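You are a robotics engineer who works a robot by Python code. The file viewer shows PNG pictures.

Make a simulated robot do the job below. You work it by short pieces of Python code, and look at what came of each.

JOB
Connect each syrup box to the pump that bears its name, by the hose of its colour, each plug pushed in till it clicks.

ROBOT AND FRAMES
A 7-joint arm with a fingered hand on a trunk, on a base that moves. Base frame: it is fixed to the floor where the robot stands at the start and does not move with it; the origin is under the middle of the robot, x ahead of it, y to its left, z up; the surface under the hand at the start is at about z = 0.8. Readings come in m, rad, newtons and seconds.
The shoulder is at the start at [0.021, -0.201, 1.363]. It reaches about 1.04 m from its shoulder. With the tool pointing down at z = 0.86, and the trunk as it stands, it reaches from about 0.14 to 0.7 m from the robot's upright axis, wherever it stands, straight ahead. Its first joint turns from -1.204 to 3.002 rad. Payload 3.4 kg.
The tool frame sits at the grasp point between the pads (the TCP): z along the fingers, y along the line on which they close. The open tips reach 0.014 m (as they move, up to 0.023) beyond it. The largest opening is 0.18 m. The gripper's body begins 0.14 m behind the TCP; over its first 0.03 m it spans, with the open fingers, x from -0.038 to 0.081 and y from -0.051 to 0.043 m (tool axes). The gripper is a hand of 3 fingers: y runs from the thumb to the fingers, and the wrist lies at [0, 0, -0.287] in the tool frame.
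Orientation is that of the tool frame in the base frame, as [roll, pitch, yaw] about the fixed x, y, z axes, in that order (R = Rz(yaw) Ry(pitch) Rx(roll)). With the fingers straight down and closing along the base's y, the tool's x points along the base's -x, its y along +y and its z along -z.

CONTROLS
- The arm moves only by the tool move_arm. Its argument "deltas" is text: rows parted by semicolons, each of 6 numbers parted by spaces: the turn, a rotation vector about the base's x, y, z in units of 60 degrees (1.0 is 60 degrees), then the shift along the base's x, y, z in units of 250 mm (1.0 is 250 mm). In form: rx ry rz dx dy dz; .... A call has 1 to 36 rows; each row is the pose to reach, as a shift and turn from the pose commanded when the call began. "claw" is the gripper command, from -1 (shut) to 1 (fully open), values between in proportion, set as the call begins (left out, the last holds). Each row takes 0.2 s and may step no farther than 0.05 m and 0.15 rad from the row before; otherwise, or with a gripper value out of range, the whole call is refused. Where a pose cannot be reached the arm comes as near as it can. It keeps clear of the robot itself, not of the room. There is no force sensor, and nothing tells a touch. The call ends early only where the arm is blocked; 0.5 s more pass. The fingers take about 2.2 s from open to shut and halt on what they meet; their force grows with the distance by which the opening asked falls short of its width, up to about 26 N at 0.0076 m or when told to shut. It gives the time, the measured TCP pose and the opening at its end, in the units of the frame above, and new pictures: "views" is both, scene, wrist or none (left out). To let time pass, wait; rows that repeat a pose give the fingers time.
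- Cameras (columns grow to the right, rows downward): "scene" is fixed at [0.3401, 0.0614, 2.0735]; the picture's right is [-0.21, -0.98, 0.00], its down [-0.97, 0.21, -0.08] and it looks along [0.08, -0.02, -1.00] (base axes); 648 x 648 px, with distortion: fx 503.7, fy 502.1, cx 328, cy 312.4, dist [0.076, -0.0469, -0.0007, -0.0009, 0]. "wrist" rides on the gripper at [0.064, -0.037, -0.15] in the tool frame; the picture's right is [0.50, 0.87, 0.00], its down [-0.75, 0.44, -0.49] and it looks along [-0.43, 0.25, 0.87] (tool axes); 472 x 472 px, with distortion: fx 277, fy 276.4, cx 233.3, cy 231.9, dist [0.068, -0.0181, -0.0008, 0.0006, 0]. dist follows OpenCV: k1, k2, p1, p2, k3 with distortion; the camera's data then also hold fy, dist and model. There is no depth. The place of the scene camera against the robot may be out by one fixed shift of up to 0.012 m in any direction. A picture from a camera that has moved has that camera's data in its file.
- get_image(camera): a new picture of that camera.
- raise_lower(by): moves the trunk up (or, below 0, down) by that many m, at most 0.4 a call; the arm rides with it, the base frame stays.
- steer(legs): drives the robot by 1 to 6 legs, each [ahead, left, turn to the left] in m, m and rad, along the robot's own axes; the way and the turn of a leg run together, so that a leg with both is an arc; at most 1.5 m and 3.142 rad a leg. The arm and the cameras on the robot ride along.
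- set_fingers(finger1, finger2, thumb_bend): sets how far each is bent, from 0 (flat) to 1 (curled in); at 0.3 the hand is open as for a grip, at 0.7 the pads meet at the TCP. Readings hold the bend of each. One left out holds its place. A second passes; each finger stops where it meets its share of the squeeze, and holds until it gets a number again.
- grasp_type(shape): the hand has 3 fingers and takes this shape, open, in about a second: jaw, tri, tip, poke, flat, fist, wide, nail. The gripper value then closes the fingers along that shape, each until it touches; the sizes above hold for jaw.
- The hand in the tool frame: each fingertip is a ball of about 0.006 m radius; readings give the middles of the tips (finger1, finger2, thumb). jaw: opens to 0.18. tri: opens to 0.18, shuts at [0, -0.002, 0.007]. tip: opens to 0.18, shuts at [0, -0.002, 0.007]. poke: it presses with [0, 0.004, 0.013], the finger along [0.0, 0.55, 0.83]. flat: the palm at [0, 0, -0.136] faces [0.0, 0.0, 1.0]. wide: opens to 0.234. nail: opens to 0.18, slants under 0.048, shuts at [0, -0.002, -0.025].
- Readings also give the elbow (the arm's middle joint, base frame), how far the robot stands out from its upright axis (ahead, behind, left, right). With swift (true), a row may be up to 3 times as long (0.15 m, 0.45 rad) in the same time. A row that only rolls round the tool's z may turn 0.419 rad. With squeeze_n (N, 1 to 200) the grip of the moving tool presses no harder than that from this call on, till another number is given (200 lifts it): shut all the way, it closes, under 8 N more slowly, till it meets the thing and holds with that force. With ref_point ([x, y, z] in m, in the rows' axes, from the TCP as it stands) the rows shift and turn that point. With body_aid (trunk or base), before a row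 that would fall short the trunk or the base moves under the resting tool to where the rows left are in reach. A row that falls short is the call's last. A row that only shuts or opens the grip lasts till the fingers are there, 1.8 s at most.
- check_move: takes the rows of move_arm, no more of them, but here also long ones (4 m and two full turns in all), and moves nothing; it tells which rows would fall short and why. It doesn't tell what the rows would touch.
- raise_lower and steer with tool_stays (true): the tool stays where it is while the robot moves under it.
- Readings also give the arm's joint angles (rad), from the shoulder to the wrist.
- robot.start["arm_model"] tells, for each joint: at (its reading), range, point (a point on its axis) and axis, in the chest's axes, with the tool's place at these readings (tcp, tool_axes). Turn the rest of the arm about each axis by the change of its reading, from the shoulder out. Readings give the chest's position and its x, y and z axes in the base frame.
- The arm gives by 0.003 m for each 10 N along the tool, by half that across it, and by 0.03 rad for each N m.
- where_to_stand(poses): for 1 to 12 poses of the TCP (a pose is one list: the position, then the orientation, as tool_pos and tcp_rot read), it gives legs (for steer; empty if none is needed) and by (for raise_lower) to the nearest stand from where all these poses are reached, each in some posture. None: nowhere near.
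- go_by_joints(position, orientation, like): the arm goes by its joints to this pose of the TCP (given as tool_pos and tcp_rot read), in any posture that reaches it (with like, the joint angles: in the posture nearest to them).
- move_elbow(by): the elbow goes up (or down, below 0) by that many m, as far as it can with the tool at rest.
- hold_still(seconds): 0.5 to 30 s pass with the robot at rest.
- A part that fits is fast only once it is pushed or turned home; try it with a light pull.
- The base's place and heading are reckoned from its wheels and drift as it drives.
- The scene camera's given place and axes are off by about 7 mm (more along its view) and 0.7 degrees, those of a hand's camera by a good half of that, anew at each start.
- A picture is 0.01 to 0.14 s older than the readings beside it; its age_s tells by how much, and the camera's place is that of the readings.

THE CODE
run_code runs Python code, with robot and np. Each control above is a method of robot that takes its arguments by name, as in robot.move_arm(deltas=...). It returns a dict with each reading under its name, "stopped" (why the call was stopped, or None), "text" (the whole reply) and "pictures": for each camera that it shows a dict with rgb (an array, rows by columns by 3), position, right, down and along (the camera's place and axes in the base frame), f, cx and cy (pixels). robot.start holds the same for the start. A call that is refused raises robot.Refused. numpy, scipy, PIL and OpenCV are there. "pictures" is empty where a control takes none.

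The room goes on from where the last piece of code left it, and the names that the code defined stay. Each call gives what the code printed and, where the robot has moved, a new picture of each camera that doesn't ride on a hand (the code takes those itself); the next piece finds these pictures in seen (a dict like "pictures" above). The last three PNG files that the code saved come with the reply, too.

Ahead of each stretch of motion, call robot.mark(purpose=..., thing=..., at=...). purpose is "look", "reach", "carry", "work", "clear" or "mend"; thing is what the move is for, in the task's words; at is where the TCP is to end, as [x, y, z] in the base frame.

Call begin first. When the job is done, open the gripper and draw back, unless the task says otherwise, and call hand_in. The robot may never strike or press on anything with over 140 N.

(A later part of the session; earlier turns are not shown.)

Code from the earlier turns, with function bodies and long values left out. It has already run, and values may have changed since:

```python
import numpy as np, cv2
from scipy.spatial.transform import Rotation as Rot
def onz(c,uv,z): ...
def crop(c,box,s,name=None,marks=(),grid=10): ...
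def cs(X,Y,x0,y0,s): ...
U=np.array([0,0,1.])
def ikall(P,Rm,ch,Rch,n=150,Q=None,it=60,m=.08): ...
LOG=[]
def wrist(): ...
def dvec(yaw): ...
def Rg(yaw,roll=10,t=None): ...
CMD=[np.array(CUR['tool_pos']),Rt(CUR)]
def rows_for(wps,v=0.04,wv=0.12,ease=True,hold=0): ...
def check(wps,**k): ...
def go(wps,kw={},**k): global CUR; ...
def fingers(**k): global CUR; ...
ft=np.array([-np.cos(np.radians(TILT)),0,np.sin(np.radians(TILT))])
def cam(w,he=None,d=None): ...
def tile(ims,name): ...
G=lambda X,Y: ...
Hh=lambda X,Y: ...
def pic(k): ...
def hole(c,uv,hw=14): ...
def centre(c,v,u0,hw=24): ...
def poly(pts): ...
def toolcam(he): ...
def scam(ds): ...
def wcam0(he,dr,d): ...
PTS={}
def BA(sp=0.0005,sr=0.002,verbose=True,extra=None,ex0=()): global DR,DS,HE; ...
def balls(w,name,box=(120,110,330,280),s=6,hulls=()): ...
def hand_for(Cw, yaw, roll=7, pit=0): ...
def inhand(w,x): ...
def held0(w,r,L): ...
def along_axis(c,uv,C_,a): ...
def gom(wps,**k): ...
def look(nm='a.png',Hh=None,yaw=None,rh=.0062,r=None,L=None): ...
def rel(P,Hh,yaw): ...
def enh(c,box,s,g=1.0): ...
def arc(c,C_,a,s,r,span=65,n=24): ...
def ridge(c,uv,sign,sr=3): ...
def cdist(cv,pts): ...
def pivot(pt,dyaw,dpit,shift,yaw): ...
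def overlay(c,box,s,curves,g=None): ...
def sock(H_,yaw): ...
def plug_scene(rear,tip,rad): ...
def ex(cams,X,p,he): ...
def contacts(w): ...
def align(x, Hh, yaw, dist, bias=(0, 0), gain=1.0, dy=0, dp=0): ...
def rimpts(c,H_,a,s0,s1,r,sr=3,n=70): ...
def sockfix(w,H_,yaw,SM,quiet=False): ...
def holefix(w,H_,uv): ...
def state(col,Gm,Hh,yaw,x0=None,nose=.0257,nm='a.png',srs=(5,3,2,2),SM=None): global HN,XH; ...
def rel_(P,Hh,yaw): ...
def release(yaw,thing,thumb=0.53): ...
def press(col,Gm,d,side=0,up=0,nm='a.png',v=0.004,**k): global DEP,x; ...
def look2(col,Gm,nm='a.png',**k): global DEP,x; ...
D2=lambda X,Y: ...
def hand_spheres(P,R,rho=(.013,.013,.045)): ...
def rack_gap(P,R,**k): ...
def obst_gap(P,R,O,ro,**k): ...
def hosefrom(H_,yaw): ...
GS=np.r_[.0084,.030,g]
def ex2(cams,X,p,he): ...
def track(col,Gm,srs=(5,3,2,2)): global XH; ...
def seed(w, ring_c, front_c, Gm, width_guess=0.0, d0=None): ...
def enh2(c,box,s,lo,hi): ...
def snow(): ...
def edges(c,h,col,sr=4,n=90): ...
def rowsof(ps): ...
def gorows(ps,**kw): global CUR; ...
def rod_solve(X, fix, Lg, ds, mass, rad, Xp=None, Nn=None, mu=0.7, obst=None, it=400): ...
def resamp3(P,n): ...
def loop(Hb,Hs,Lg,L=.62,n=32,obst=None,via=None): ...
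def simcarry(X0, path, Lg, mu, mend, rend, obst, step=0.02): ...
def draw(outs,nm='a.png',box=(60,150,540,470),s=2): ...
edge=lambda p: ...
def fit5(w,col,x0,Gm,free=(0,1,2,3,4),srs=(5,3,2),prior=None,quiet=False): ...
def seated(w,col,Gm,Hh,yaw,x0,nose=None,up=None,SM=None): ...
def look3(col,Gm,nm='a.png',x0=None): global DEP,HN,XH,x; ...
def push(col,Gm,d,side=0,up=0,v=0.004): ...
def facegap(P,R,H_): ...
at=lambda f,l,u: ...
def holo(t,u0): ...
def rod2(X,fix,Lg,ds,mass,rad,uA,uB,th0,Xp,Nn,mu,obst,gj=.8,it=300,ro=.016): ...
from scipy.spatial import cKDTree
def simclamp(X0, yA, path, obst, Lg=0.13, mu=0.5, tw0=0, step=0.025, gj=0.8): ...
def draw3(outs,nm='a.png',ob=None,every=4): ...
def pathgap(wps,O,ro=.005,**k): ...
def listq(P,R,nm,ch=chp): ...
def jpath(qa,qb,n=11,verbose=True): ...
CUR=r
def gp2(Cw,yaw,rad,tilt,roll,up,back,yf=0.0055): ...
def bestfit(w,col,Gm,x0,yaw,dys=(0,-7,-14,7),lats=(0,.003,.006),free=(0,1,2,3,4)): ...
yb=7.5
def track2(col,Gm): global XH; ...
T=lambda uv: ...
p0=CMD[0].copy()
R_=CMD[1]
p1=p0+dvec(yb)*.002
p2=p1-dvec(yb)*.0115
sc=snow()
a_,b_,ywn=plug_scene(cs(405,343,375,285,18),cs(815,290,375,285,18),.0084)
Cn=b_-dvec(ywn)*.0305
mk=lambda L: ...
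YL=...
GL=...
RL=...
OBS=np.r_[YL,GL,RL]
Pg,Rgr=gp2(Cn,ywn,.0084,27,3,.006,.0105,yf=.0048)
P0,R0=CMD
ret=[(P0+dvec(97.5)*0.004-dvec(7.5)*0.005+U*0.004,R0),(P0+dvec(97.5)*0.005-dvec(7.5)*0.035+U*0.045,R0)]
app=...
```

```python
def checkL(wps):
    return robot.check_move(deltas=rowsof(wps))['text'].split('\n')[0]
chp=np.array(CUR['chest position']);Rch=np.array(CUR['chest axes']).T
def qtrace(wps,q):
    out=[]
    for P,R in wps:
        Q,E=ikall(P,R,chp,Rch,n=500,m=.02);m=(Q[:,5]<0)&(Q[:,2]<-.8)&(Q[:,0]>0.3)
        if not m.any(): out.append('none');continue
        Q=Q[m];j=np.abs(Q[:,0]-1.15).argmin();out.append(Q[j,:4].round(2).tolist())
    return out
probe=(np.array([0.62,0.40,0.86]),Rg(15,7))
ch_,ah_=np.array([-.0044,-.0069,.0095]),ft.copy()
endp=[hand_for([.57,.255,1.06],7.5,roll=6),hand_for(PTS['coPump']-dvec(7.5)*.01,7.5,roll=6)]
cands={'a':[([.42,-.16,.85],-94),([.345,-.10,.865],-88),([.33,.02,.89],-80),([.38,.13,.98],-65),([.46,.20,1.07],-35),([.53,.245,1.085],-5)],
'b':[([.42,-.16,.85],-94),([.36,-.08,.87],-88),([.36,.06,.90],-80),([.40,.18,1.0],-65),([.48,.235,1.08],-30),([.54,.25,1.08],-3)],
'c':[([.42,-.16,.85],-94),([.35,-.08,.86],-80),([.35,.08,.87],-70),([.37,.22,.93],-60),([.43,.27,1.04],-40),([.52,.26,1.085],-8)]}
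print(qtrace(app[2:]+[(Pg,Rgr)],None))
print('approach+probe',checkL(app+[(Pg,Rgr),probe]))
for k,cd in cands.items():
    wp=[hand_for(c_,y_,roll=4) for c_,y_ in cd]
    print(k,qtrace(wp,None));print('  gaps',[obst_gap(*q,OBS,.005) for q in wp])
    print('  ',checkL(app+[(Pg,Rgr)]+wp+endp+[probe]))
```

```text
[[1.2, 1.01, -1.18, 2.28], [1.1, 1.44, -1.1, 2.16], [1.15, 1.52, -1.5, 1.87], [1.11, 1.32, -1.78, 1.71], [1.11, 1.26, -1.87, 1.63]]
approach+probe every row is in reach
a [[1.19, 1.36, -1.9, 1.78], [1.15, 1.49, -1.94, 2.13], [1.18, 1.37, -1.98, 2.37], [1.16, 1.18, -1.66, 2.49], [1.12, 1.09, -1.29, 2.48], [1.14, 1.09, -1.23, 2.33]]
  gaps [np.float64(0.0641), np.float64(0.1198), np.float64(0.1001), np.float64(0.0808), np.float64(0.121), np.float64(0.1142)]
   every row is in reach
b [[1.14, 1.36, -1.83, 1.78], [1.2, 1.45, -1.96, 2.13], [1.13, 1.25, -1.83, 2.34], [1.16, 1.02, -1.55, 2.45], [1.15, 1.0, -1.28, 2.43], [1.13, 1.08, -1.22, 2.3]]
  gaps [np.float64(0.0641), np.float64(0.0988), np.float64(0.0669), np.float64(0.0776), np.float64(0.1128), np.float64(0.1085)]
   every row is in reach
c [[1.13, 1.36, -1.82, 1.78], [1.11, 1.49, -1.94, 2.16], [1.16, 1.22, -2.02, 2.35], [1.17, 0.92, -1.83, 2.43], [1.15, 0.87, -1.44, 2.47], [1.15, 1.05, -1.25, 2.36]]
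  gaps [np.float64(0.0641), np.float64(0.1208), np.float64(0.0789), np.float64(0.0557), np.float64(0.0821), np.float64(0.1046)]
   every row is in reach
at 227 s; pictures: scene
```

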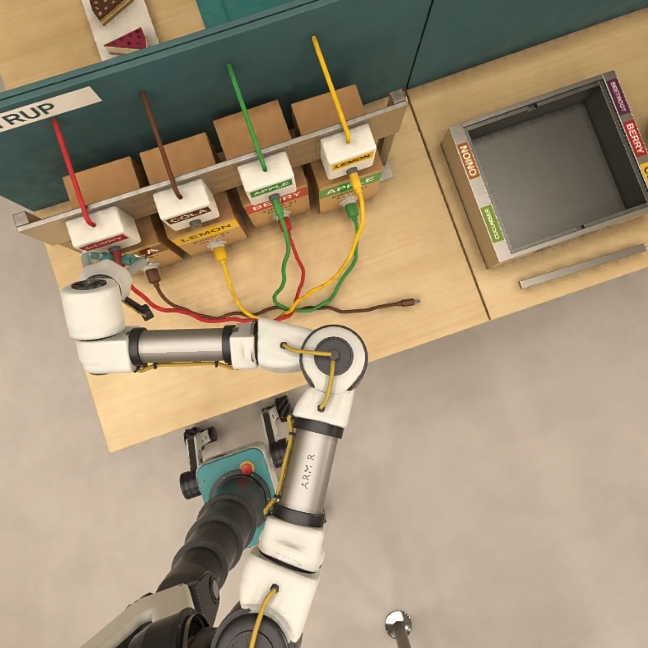

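```python
BL=resamp3(np.array([PTS['coHole']-dvec(8.2)*.043]+[onz(sc,p_[:2],p_[2]) for p_ in [(160,293,.845),(175,305,.835),(213,317,.815),(250,313,.806),(280,307,.806),(320,307,.806),(343,311,.806),(365,309,.806)]]+[Cn-dvec(ywn)*.028]),32)
print(np.linalg.norm(np.diff(BL,axis=0),axis=1).sum())
cands['d']=[([.41,-.15,.83],-94),([.33,-.09,.845],-88),([.33,.04,.87],-80),([.385,.17,.96],-70),([.47,.23,1.06],-40),([.535,.25,1.08],-8)]
outs=[]
for k,cd in cands.items():
    pth=[(Cn,ywn)]+[(np.array(a,float),b) for a,b in cd]+[(PTS['coPump']-dvec(7.5)*.016,7.5)]
    o,ths=simclamp(BL,8.2,pth,None,step=.035,mu=.6);outs.append(o)
    print(k,[[int(cKDTree(O_).query(resamp3(q,200))[0].min()*1e3) for q in o] for O_ in(GL,YL,RL)],ths[-1])
draw3(outs,ob=[(GL,'green'),(RL,'red'),(YL,'orange')],every=3)
```

```text
0.6214694594899125
a [[25, 25, 32, 49, 66, 83, 109, 152, 155, 155, 153, 150, 146, 141, 139, 142, 146, 150, 152, 155, 159, 161, 159, 140, 118, 95], [73, 73, 72, 73, 75, 81, 94, 139, 152, 142, 128, 115, 107, 108, 117, 132, 149, 162, 160, 154, 144, 131, 115, 96, 73, 46], [82, 82, 83, 88, 93, 101, 116, 149, 145, 137, 126, 116, 109, 107, 112, 122, 133, 132, 127, 120, 110, 95, 76, 54, 29, 2]] 80.0
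b [[25, 25, 31, 48, 71, 94, 118, 126, 127, 128, 129, 130, 131, 134, 140, 148, 157, 166, 171, 170, 166, 162, 160, 138, 116, 95], [73, 73, 72, 75, 82, 96, 125, 129, 118, 109, 101, 93, 94, 103, 117, 133, 153, 169, 169, 169, 157, 138, 116, 94, 71, 46], [82, 82, 83, 88, 95, 108, 123, 120, 112, 105, 100, 94, 90, 94, 101, 109, 121, 127, 127, 119, 108, 93, 75, 52, 27, 2]] 79.0
c [[25, 25, 33, 51, 73, 97, 135, 137, 129, 124, 123, 123, 129, 138, 147, 153, 163, 175, 188, 195, 195, 191, 184, 176, 170, 145, 119, 95], [73, 73, 72, 74, 78, 88, 122, 156, 144, 130, 119, 108, 98, 93, 97, 105, 120, 140, 160, 169, 169, 169, 169, 149, 126, 101, 74, 47], [82, 82, 84, 88, 96, 110, 139, 146, 134, 122, 111, 104, 95, 92, 91, 89, 88, 90, 95, 102, 110, 119, 112, 98, 78, 55, 29, 2]] 79.0
d [[25, 28, 41, 56, 69, 86, 139, 146, 144, 143, 139, 135, 132, 129, 131, 137, 145, 154, 160, 162, 163, 163, 163, 143, 119, 95], [73, 73, 74, 74, 75, 82, 125, 160, 150, 138, 121, 104, 94, 93, 100, 115, 134, 154, 169, 169, 160, 142, 121, 99, 74, 46], [82, 82, 85, 89, 94, 103, 139, 151, 142, 131, 117, 102, 89, 84, 85, 92, 102, 110, 112, 109, 103, 92, 75, 53, 28, 2]] 79.0
at 227 s; pictures: a.png
```

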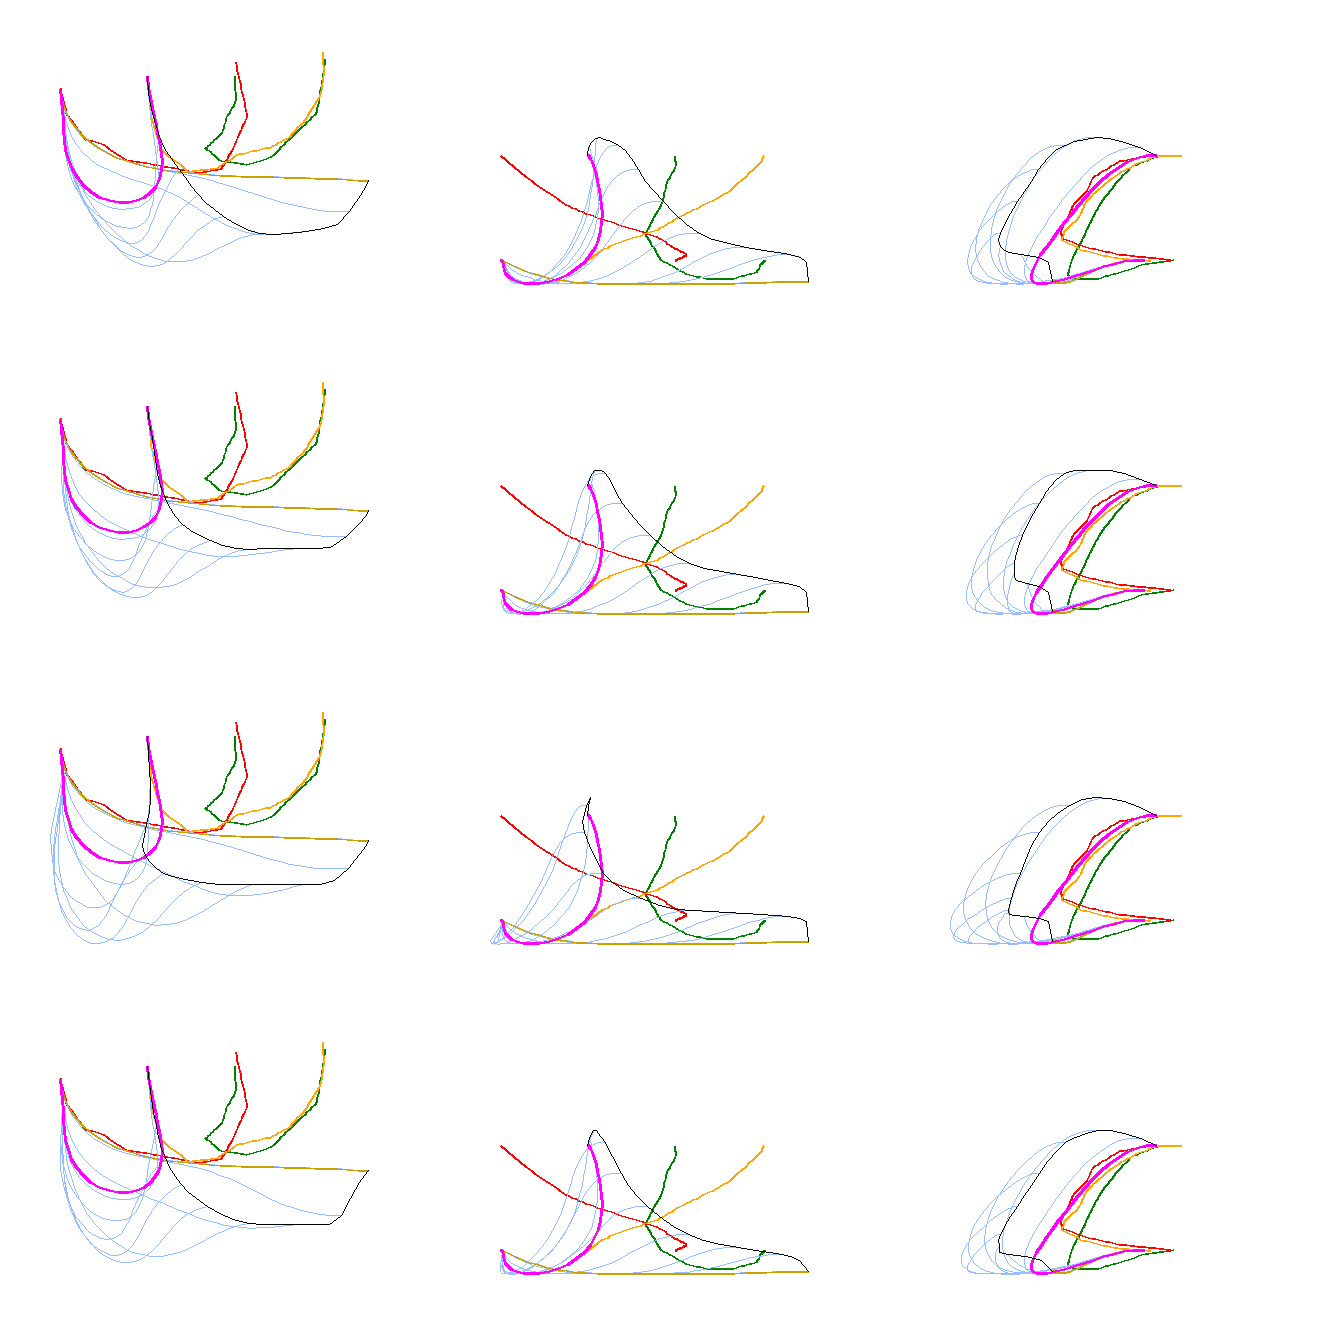

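```python
app=ret+[(np.array([.545,.27,1.125]),Rg(-5,4)),(np.array([.55,.0,1.125]),Rg(-35,3)),(np.array([.49,-.195,.99]),Rg(-80,3)),(Pg+U*.04,Rgr)]
g_=pathgap(app,OBS,v=.045,wv=.14);print(g_,[rack_gap(*q)[0] for q in app]);assert min(g_[1:])>35
d_,n_=rows_for(app+[(Pg,Rgr)],v=.045,wv=.14);t_=robot.check_move(deltas=d_)['text'];print(t_);assert 'every row is in reach' in t_
robot.mark(purpose='clear',thing='red hose plug in BERRY pump',at=[float(v) for v in ret[1][0]])
fingers(finger1=0.675,finger2=0.672,thumb_bend=0.57)
robot.mark(purpose='reach',thing='brown hose, small plug',at=[float(v) for v in Pg])
go(app,v=.045,wv=.14)
w=wrist()
x,im=fit5(w,'brown',[*Cn,np.radians(ywn),0],GS,free=(0,1,3),srs=(7,5,3,2))
tile([im,crop(cam(w),(100,0,472,330),2)],'a.png')
sc=snow();crop(sc,(80,150,440,380),4,'b.png',grid=20)
```

```text
[17, 47, 52, 64, 89, 118, 133, 110, 93, 89, 82, 86, 97, 94, 75, 64, 67, 77, 78, 77, 77, 80, 73, 60, 53] [np.float64(0.0092), np.float64(0.0392), np.float64(0.0792), np.float64(0.102), np.float64(0.1846), np.float64(0.2032)]
every row is in reach
fingertips at the last pose, as now bent (base frame): [[0.448, -0.156, 0.806], [0.446, -0.167, 0.812], [0.424, -0.158, 0.811]]
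t 227.9 None pos [0.6033, 0.4389, 1.0606] bend [0.67, 0.67, 0.56] w 0.0308 tips [[0.0117, 0.0068, 0.0075], [-0.0106, 0.0066, 0.008], [-0.0001, -0.0368, 0.0064]]
t 233.4 stopped None pos [0.4435, -0.1571, 0.8528] err mm [ 1.7 -0.  -2.8] rot err [0.004 0.003 0.001] q [1.028, 1.316, -1.67, 1.723, 0.897, -1.283, 0.878] tips [[0.0117, 0.0068, 0.0075], [-0.0106, 0.0066, 0.008], [0.0001, -0.0382, 0.0065]]
wrist pic 116
C [ 0.4314 -0.1657  0.8096] yaw,pitch [-93.8   0. ] n 73 13 16 rms 0.3 in hand [ 0.0108 -0.0135  0.0423] [-0.8925  0.0052  0.451 ]
at 233 s; pictures: scene, a.png, b.png
```

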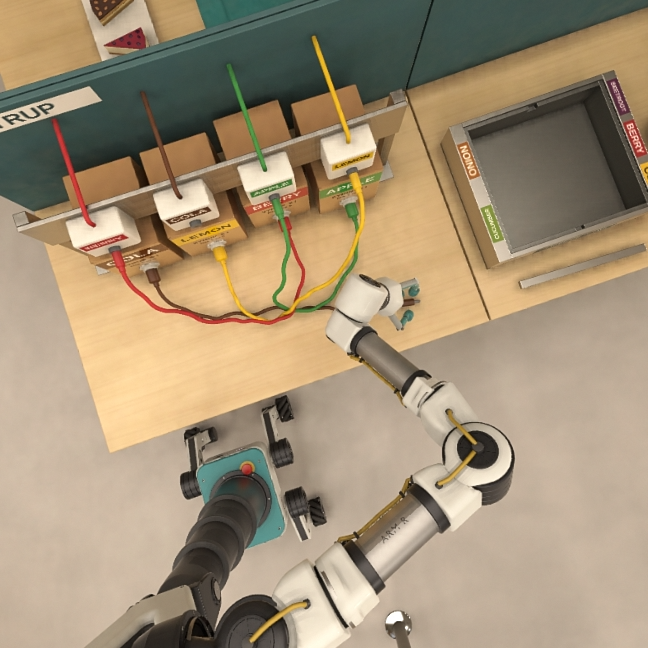

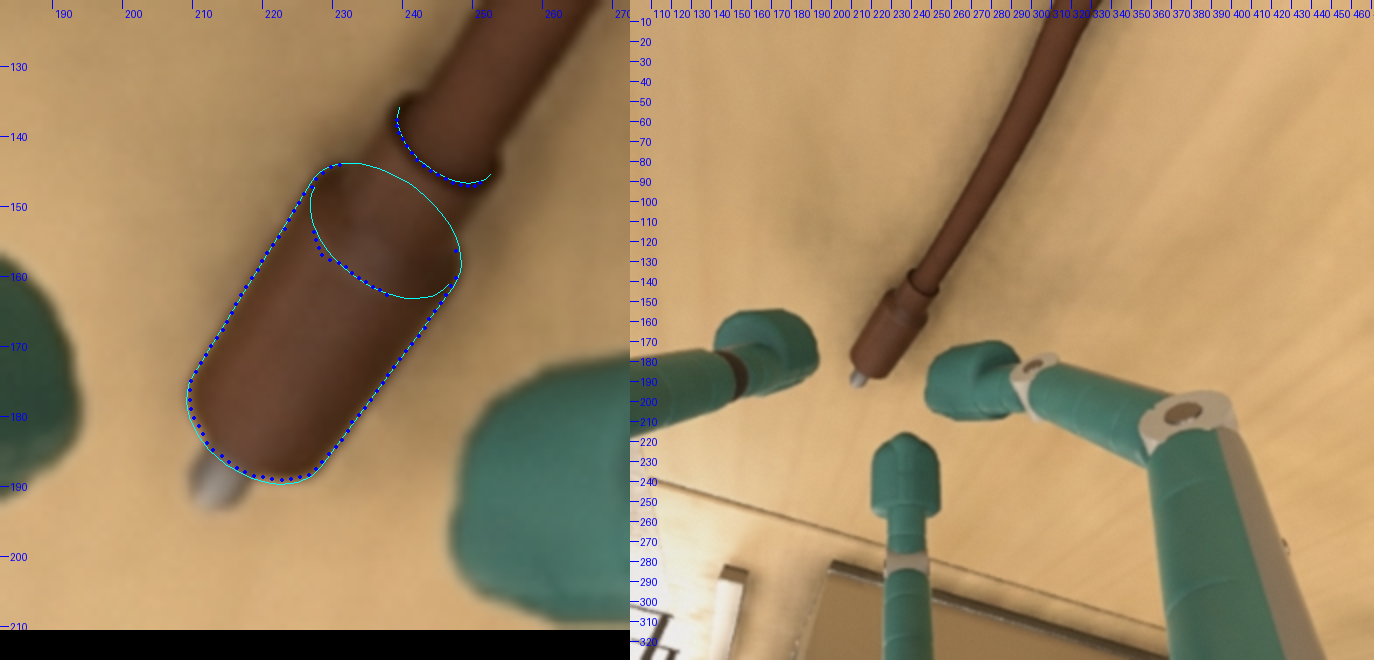

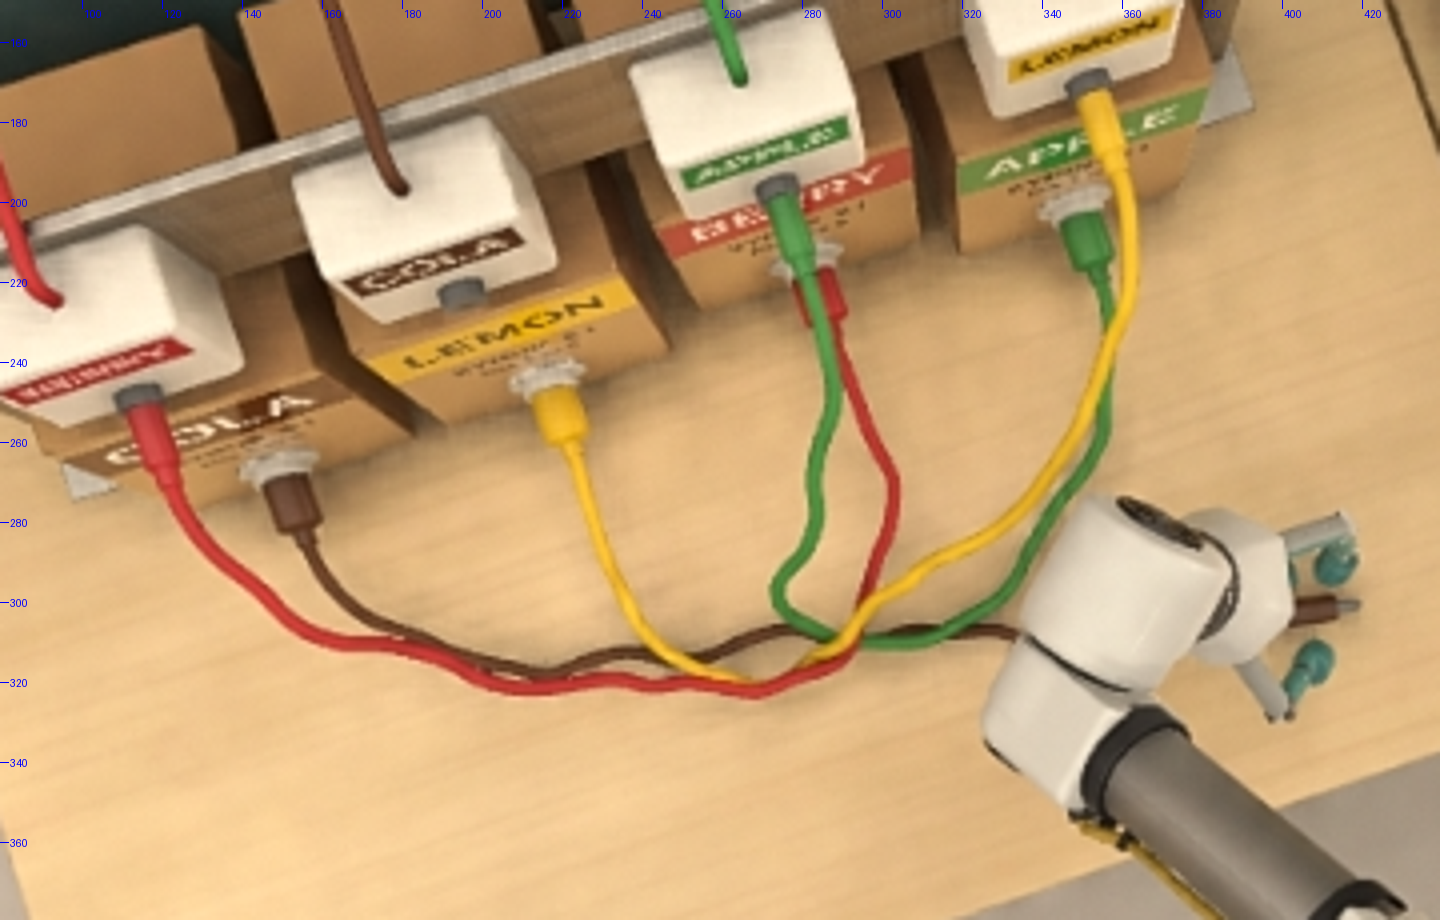

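```python
Cn=x[:3].copy();ywn=-93.9
Pg,Rgr=gp2(Cn,ywn,.0084,27,3,.0060,.009,yf=.0042)
off=np.array(CUR['tool_pos'])-CMD[0]
go([(Pg-off*np.array([1,1,.55]),Rgr)],v=0.016)
w=wrist()
x,im=fit5(w,'brown',[*Cn,np.radians(ywn),0],GS,free=(0,1,3),srs=(5,3,2,2));XH=inhand(w,x);contacts(w)
for t in w['tips']: print(rel(w['P']+w['R']@t,x[:3],ywn))
print('TCP',rel(w['P'],x[:3],ywn))
tile([im,crop(cam(LOG[107]),(175,158,265,248),7)],'a.png')
```

```text
t 234.8 stopped None pos [0.4403, -0.1554, 0.8182] err mm [-0.3  2.   1.1] rot err [ 0.005  0.003 -0.001] q [0.972, 1.274, -1.684, 1.66, 0.869, -1.218, 0.906] tips [[0.0101, 0.0069, 0.0071], [-0.0106, 0.0066, 0.008], [0.0001, -0.0382, 0.0065]]
wrist pic 117
C [ 0.4315 -0.1649  0.8096] yaw,pitch [-93.6   0. ] n 51 12 16 rms 0.32 in hand [-0.0053 -0.0085  0.0119] [-0.893   0.0059  0.4501]
axial -15.8 radial 15.7 [ 1.3 15.5  2.4]
axial 3.1 radial 16.2 [-2.5 15.1 -5.2]
axial -7.4 radial 29.7 [ -1.2 -29.6  -2. ]
[-15.9  15.6  -1.9]
[ 3.  14.8  6.5]
[ -7.3 -29.8   0.9]
TCP [-10.1   8.1   8.6]
at 235 s; pictures: scene, a.png
```

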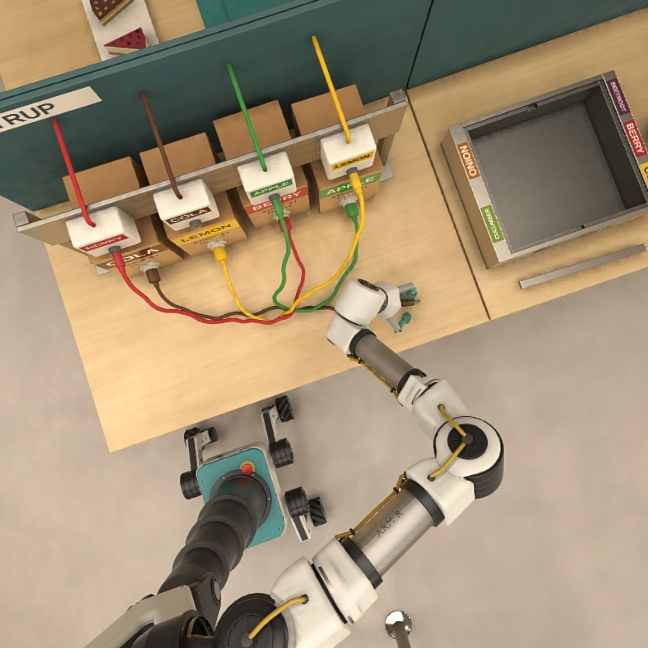

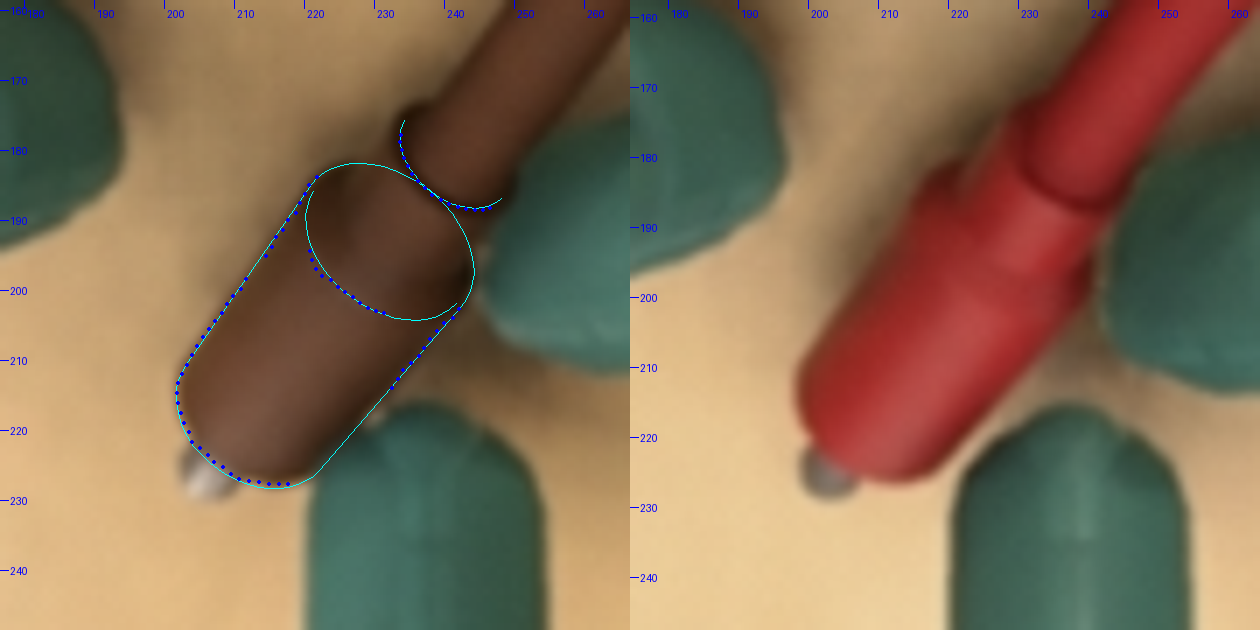

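```python
gorows([(CMD[0]-U*.0017+dvec(ywn)*.0007+dvec(ywn+90)*.0007,CMD[1])])
fingers(finger1=0.70,finger2=0.70,thumb_bend=0.8)
w=wrist();x,im=bestfit(w,'brown',GS,x,ywn);XH=inhand(w,x);contacts(w)
xt,im2=fit5(w,'brown',[*x[:2],.8096,x[3],0],GS,free=(0,1,3),srs=(5,3,2));print(np.linalg.norm(xt[:3]-cam(w)['position']))
tile([im,crop(cam(LOG[108]),(180,160,270,250),7)],'a.png')
```

```text
t 235.5 stopped None pos [0.4414, -0.1577, 0.8176] err mm [0.2 0.4 2.2] bend [0.68, 0.67, 0.56] tips [[0.0103, 0.0055, 0.0068], [-0.0106, 0.0066, 0.008], [0.0001, -0.0382, 0.0065]]
t 237.0 None pos [0.4414, -0.1587, 0.8173] bend [0.68, 0.68, 0.63] w 0.0105 tips [[0.0058, 0.0089, 0.0082], [-0.0083, 0.0066, 0.008], [0.0002, -0.0153, 0.0045]]
wrist pic 118
C [ 0.4358 -0.1762  0.8038] [-113.3    8.8] in hand [-0.0099 -0.0051  0.0199] [-0.9085 -0.3192  0.2699] depth 0.1915
axial -21.9 radial 10.0 [-4.2  7.  -5.8]
axial -8.4 radial 14.5 [-6.   9.  -9.6]
axial -10.1 radial 18.5 [  0.9 -13.4 -12.7]
C [ 0.4342 -0.17    0.8096] yaw,pitch [-109.3    0. ] n 19 9 16 rms 0.51 in hand [-0.0071 -0.0068  0.0119] [-0.8663 -0.2649  0.4236]
0.18291545777915133
at 237 s; pictures: scene, a.png
```

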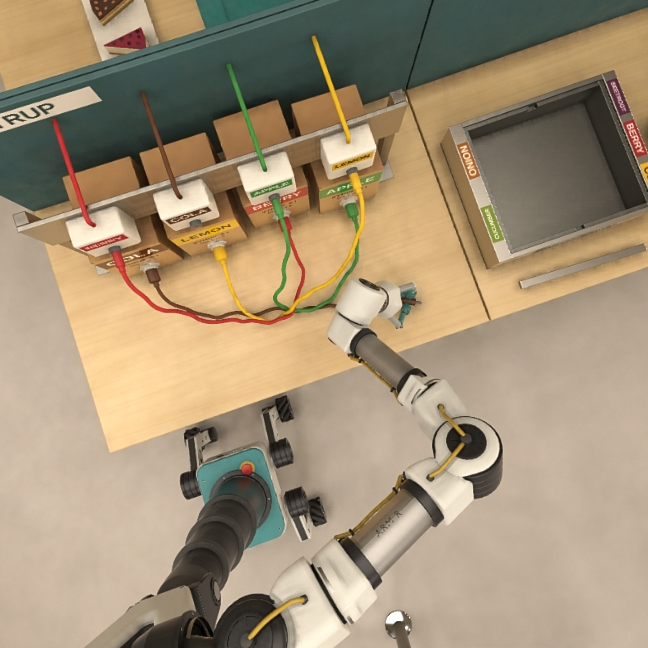

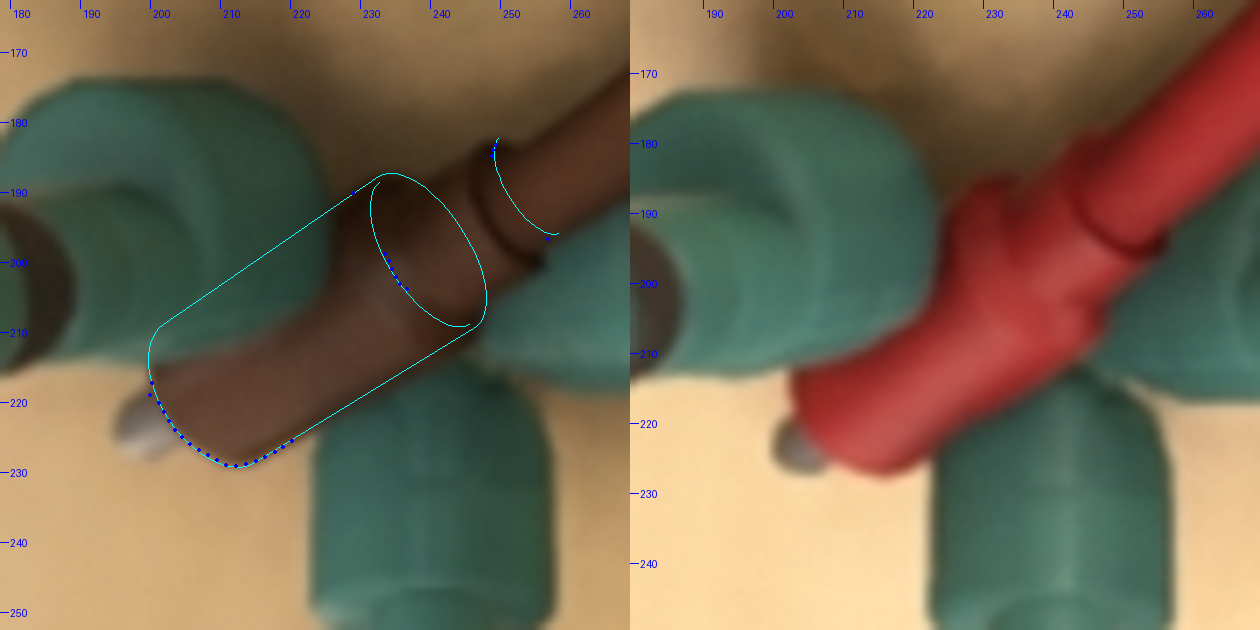

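```python
import inspect
x=xt; XH=inhand(LOG[118],xt); ch_,ah_=XH
print(XH)
sc=snow()
from PIL import Image
im=Image.fromarray(sc['rgb']).resize((1296,1296),Image.LANCZOS); im.save('s.png')
Image.fromarray(LOG[118]['rgb']).resize((944,944),Image.LANCZOS).save('w.png')
```

```text
(array([-0.0071, -0.0068,  0.0119]), array([-0.8663, -0.2649,  0.4236]))
at 237 s; pictures: s.png, w.png
```

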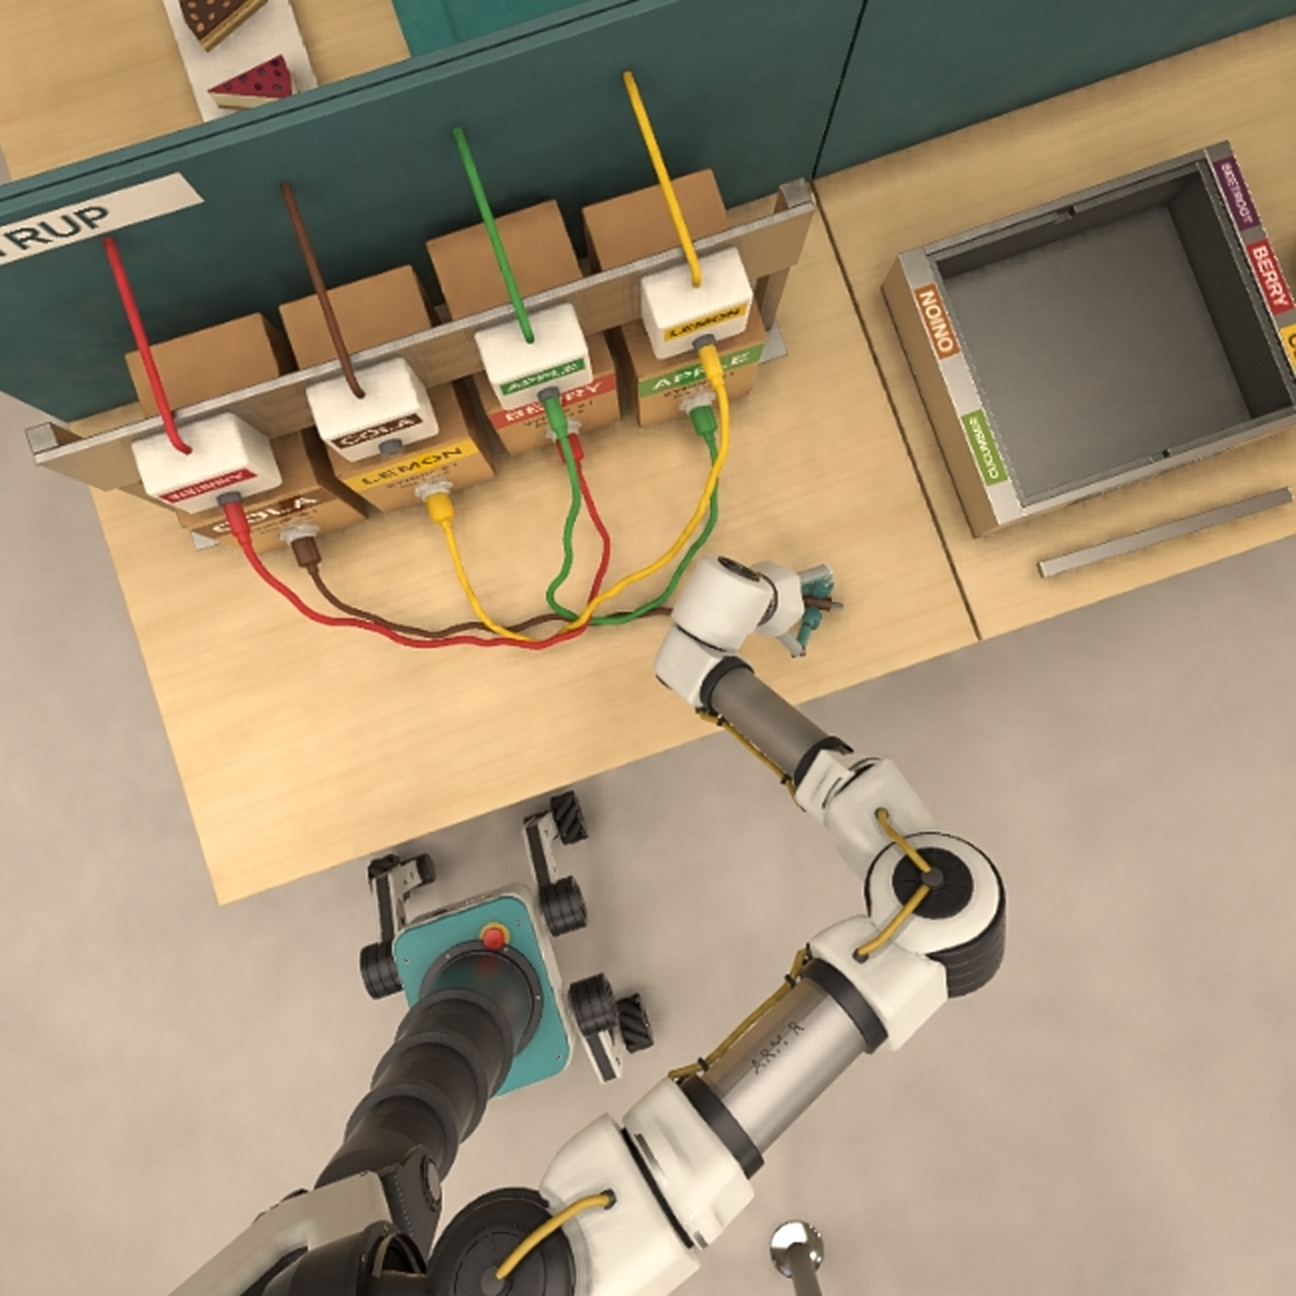

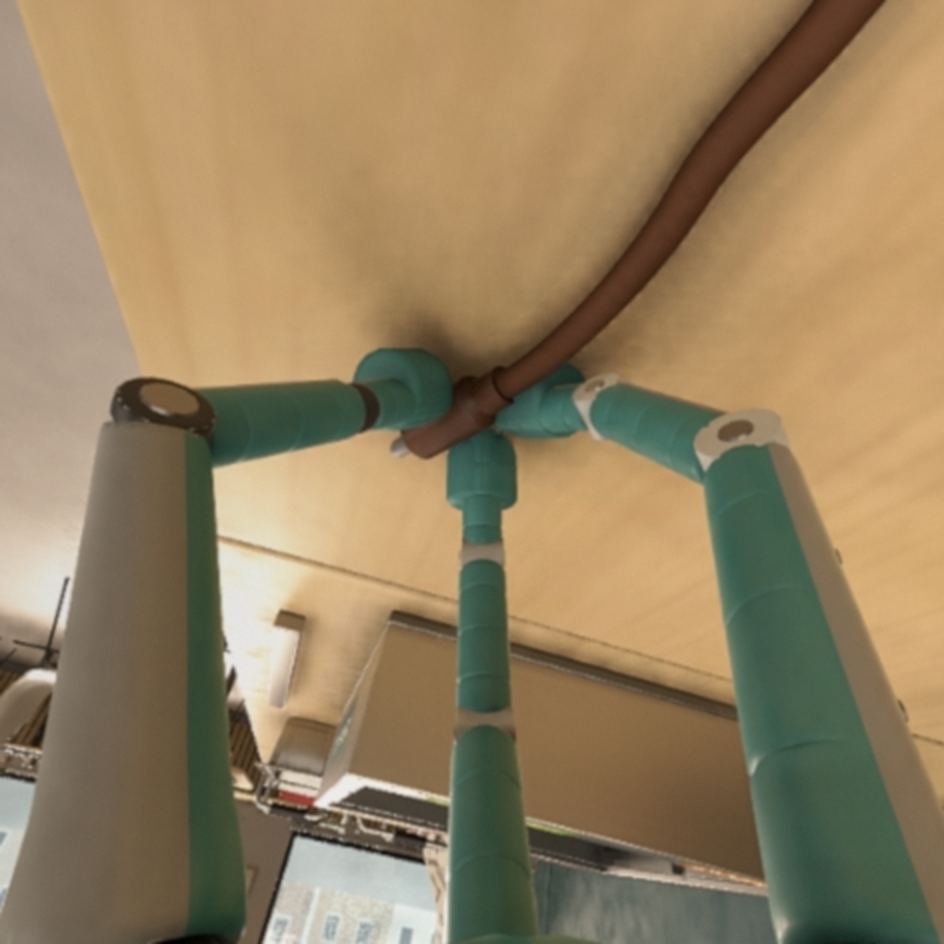

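```python
P0,R0=CMD
w1=(P0+np.array([-0.002,0.002,0.012]),R0)
w2=(P0+np.array([-0.018,0.018,0.042]),R0)
print(checkL([w1,w2]))
Hh_=PTS['coPump'];yb=7.5
robot.mark(purpose='carry',thing='brown small plug to the COLA pump',at=[float(v) for v in Hh_-dvec(yb)*0.05])
go([w1,w2],v=.009)
D0=0.182
x,im=track('brown',GS)
print(np.degrees(x[3:]),XH, CUR['bend'])
tile([im,crop(cam(LOG[-1]),(150,140,290,280),5)],'a.png')
```

```text
every row is in reach
t 239.1 stopped None pos [0.4247, -0.1407, 0.8574] err mm [ 1.5 -0.6 -0. ] rot err [ 0.006  0.002 -0.001] q [0.995, 1.351, -1.651, 1.817, 0.867, -1.312, 0.932] tips [[0.0067, 0.007, 0.0087], [-0.0071, 0.005, 0.0074], [-0.0005, -0.0169, 0.0036]]
wrist pic 119
C [ 0.4156 -0.151   0.8496] yaw,pitch [-107.8   -2.1] n 10 7 16 rms 0.31 in hand [-0.0064 -0.0087  0.0115] [-0.8562 -0.2392  0.4579]
axial -16.3 radial 12.7 [-0.8 11.8  4.6]
axial -4.6 radial 13.6 [-4.6 12.6 -2. ]
axial -6.8 radial 10.9 [ 0.1 -9.8 -4.8]
[-107.7594   -2.0991] (array([-0.0064, -0.0087,  0.0115]), array([-0.8562, -0.2392,  0.4579])) [0.69, 0.69, 0.63]
at 239 s; pictures: scene, a.png
```

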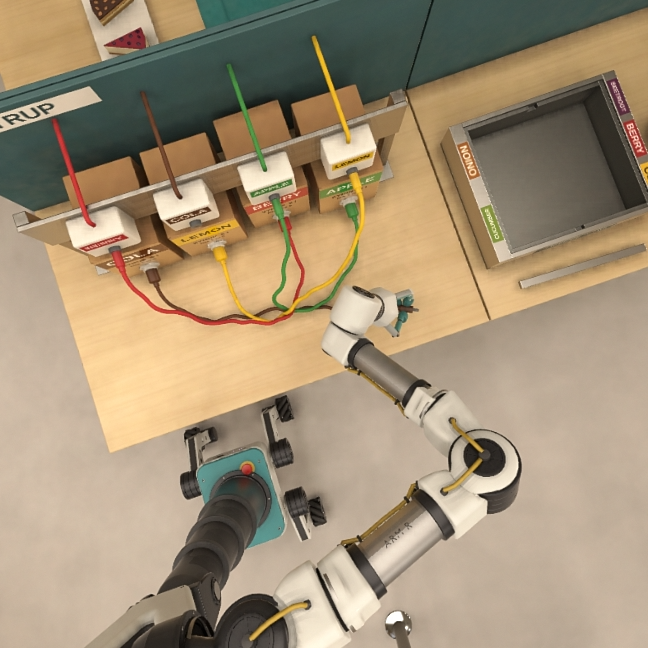

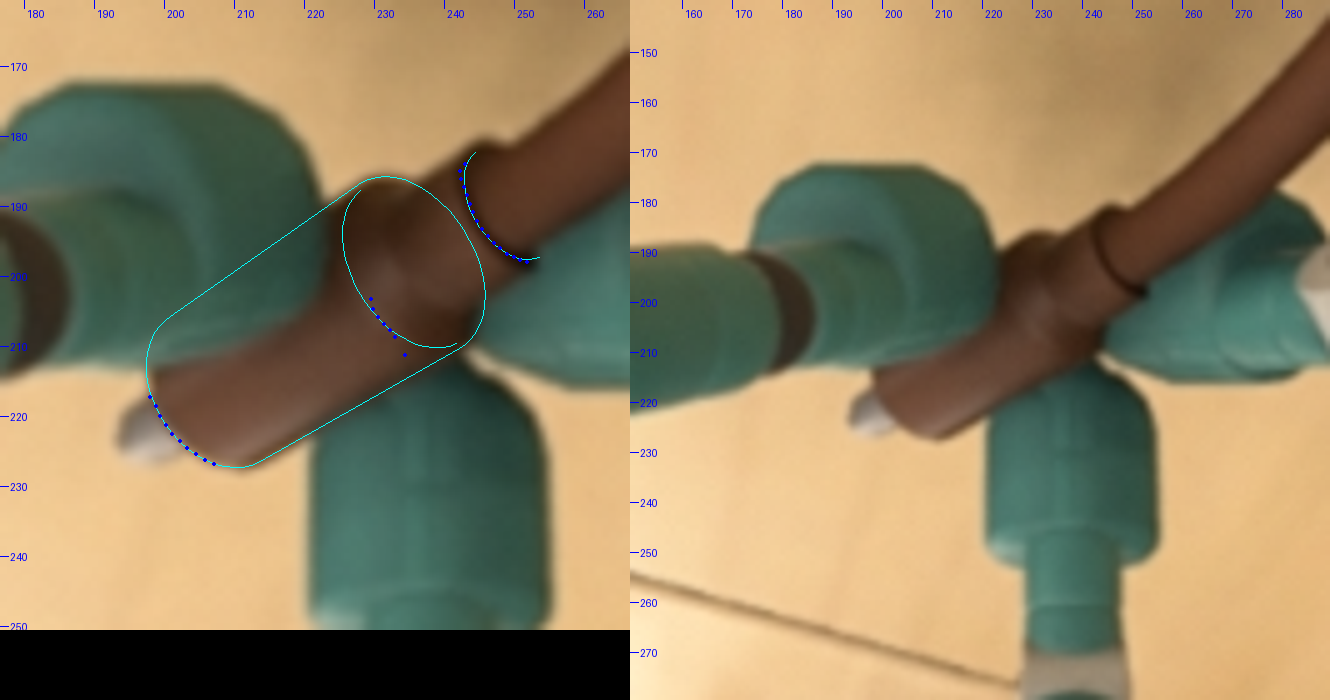

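```python
ch_,ah_=XH
pre=Hh_-dvec(yb)*0.046
way=[([.36,-.08,.87],-100),([.36,.06,.90],-92),([.40,.18,1.0],-76),([.48,.235,1.08],-40),([.545,.252,1.078],-6),(pre-dvec(yb)*0.02+U*0.006,6),(pre,7.5)]
wps=[hand_for(c,y,roll=4) for c,y in way]
for p,R in wps: print(p.round(3),np.degrees(Rot.from_matrix(R).as_euler('xyz')).round(1),rack_gap(p,R))
print(checkL(wps)); print(checkL(wps+[probe]))
print(type(OBS), OBS.shape if hasattr(OBS,'shape') else OBS.keys())
O=OBS if hasattr(OBS,'shape') else np.vstack(list(OBS.values()))
print(pathgap(wps,O,v=.035))
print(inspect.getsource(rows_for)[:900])
```

```text
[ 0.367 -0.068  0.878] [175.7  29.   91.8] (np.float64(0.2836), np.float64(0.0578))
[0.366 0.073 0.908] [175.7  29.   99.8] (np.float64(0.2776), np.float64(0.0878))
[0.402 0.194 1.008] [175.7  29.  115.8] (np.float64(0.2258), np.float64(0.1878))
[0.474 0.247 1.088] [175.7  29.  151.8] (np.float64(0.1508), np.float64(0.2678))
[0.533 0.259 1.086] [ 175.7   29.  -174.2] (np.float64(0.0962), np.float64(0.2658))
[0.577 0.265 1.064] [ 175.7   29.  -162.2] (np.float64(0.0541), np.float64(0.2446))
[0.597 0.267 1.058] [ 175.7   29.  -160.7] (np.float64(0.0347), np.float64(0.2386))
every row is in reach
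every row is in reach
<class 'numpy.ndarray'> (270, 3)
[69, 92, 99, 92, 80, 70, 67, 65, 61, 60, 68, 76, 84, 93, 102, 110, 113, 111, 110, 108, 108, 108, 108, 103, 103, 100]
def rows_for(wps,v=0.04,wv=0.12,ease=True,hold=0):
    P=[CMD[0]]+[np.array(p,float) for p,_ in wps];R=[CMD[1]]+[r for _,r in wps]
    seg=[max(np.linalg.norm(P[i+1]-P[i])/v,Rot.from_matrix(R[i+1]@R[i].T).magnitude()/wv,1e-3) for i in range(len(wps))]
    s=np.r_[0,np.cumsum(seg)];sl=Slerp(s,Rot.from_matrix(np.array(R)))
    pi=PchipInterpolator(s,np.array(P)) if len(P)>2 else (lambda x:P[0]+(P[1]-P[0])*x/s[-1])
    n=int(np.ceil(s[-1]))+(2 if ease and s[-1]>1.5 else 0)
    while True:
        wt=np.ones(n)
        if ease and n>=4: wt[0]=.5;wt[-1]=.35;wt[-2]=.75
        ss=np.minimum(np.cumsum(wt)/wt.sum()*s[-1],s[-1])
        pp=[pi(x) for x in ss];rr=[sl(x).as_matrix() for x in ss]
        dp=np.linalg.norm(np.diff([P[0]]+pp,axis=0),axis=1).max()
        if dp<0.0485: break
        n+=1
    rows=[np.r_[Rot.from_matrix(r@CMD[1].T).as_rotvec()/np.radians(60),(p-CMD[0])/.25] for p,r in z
at 239 s; pictures: scene
```

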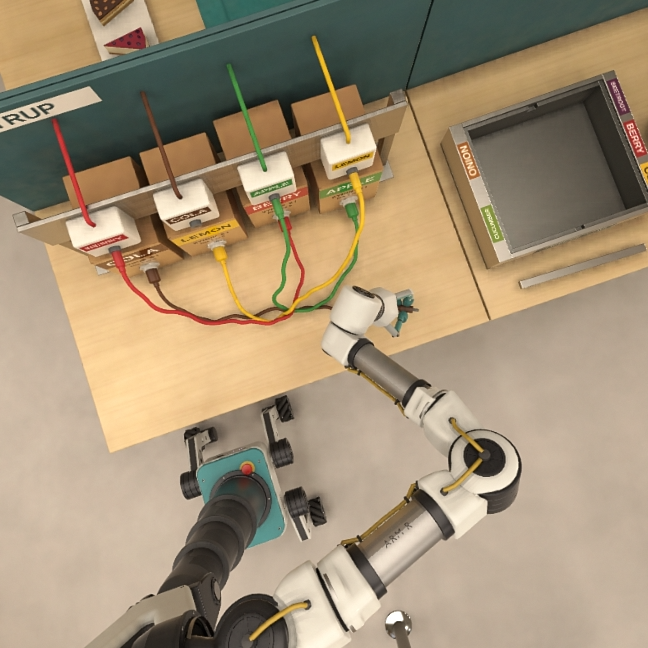

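```python
d,n=rows_for(wps[:3],v=.03)
t=robot.check_move(deltas=d)['text'];print(n,t);assert 'every row is in reach' in t
go(wps[:3],v=.03)
x,im=track('brown',GS)
print(np.degrees(x[3:]),XH, CUR['bend'])
tile([im,Image.fromarray(LOG[-1]['rgb']).resize((700,700))],'a.png')
sc=snow();crop(sc,(60,150,420,430),4,'s.png',grid=20)
```

```text
16 every row is in reach
fingertips at the last pose, as now bent (base frame): [[0.408, 0.199, 0.998], [0.412, 0.187, 1.005], [0.388, 0.184, 1.003]]
t 243.1 stopped None pos [0.4014, 0.1915, 1.0092] err mm [-0.7 -2.3  1.7] rot err [0.001 0.001 0.001] q [1.203, 0.983, -1.618, 2.466, 0.885, -1.948, 1.107] tips [[0.0065, 0.0055, 0.0074], [-0.0077, 0.004, 0.0075], [-0.0005, -0.0169, 0.0036]]
wrist pic 120
C [0.3991 0.1776 1.0016] yaw,pitch [-76.1   0.7] n 14 11 16 rms 0.26 in hand [-0.0064 -0.009   0.0116] [-0.8621 -0.2408  0.4459]
axial -16.5 radial 11.0 [-1.3 10.5  3.1]
axial -3.8 radial 13.1 [-4.6 12.  -2.4]
axial -6.7 radial 10.8 [ 0.1 -9.6 -5. ]
[-76.119    0.7124] (array([-0.0064, -0.009 ,  0.0116]), array([-0.8621, -0.2408,  0.4459])) [0.69, 0.69, 0.63]
at 243 s; pictures: scene, a.png, s.png
```

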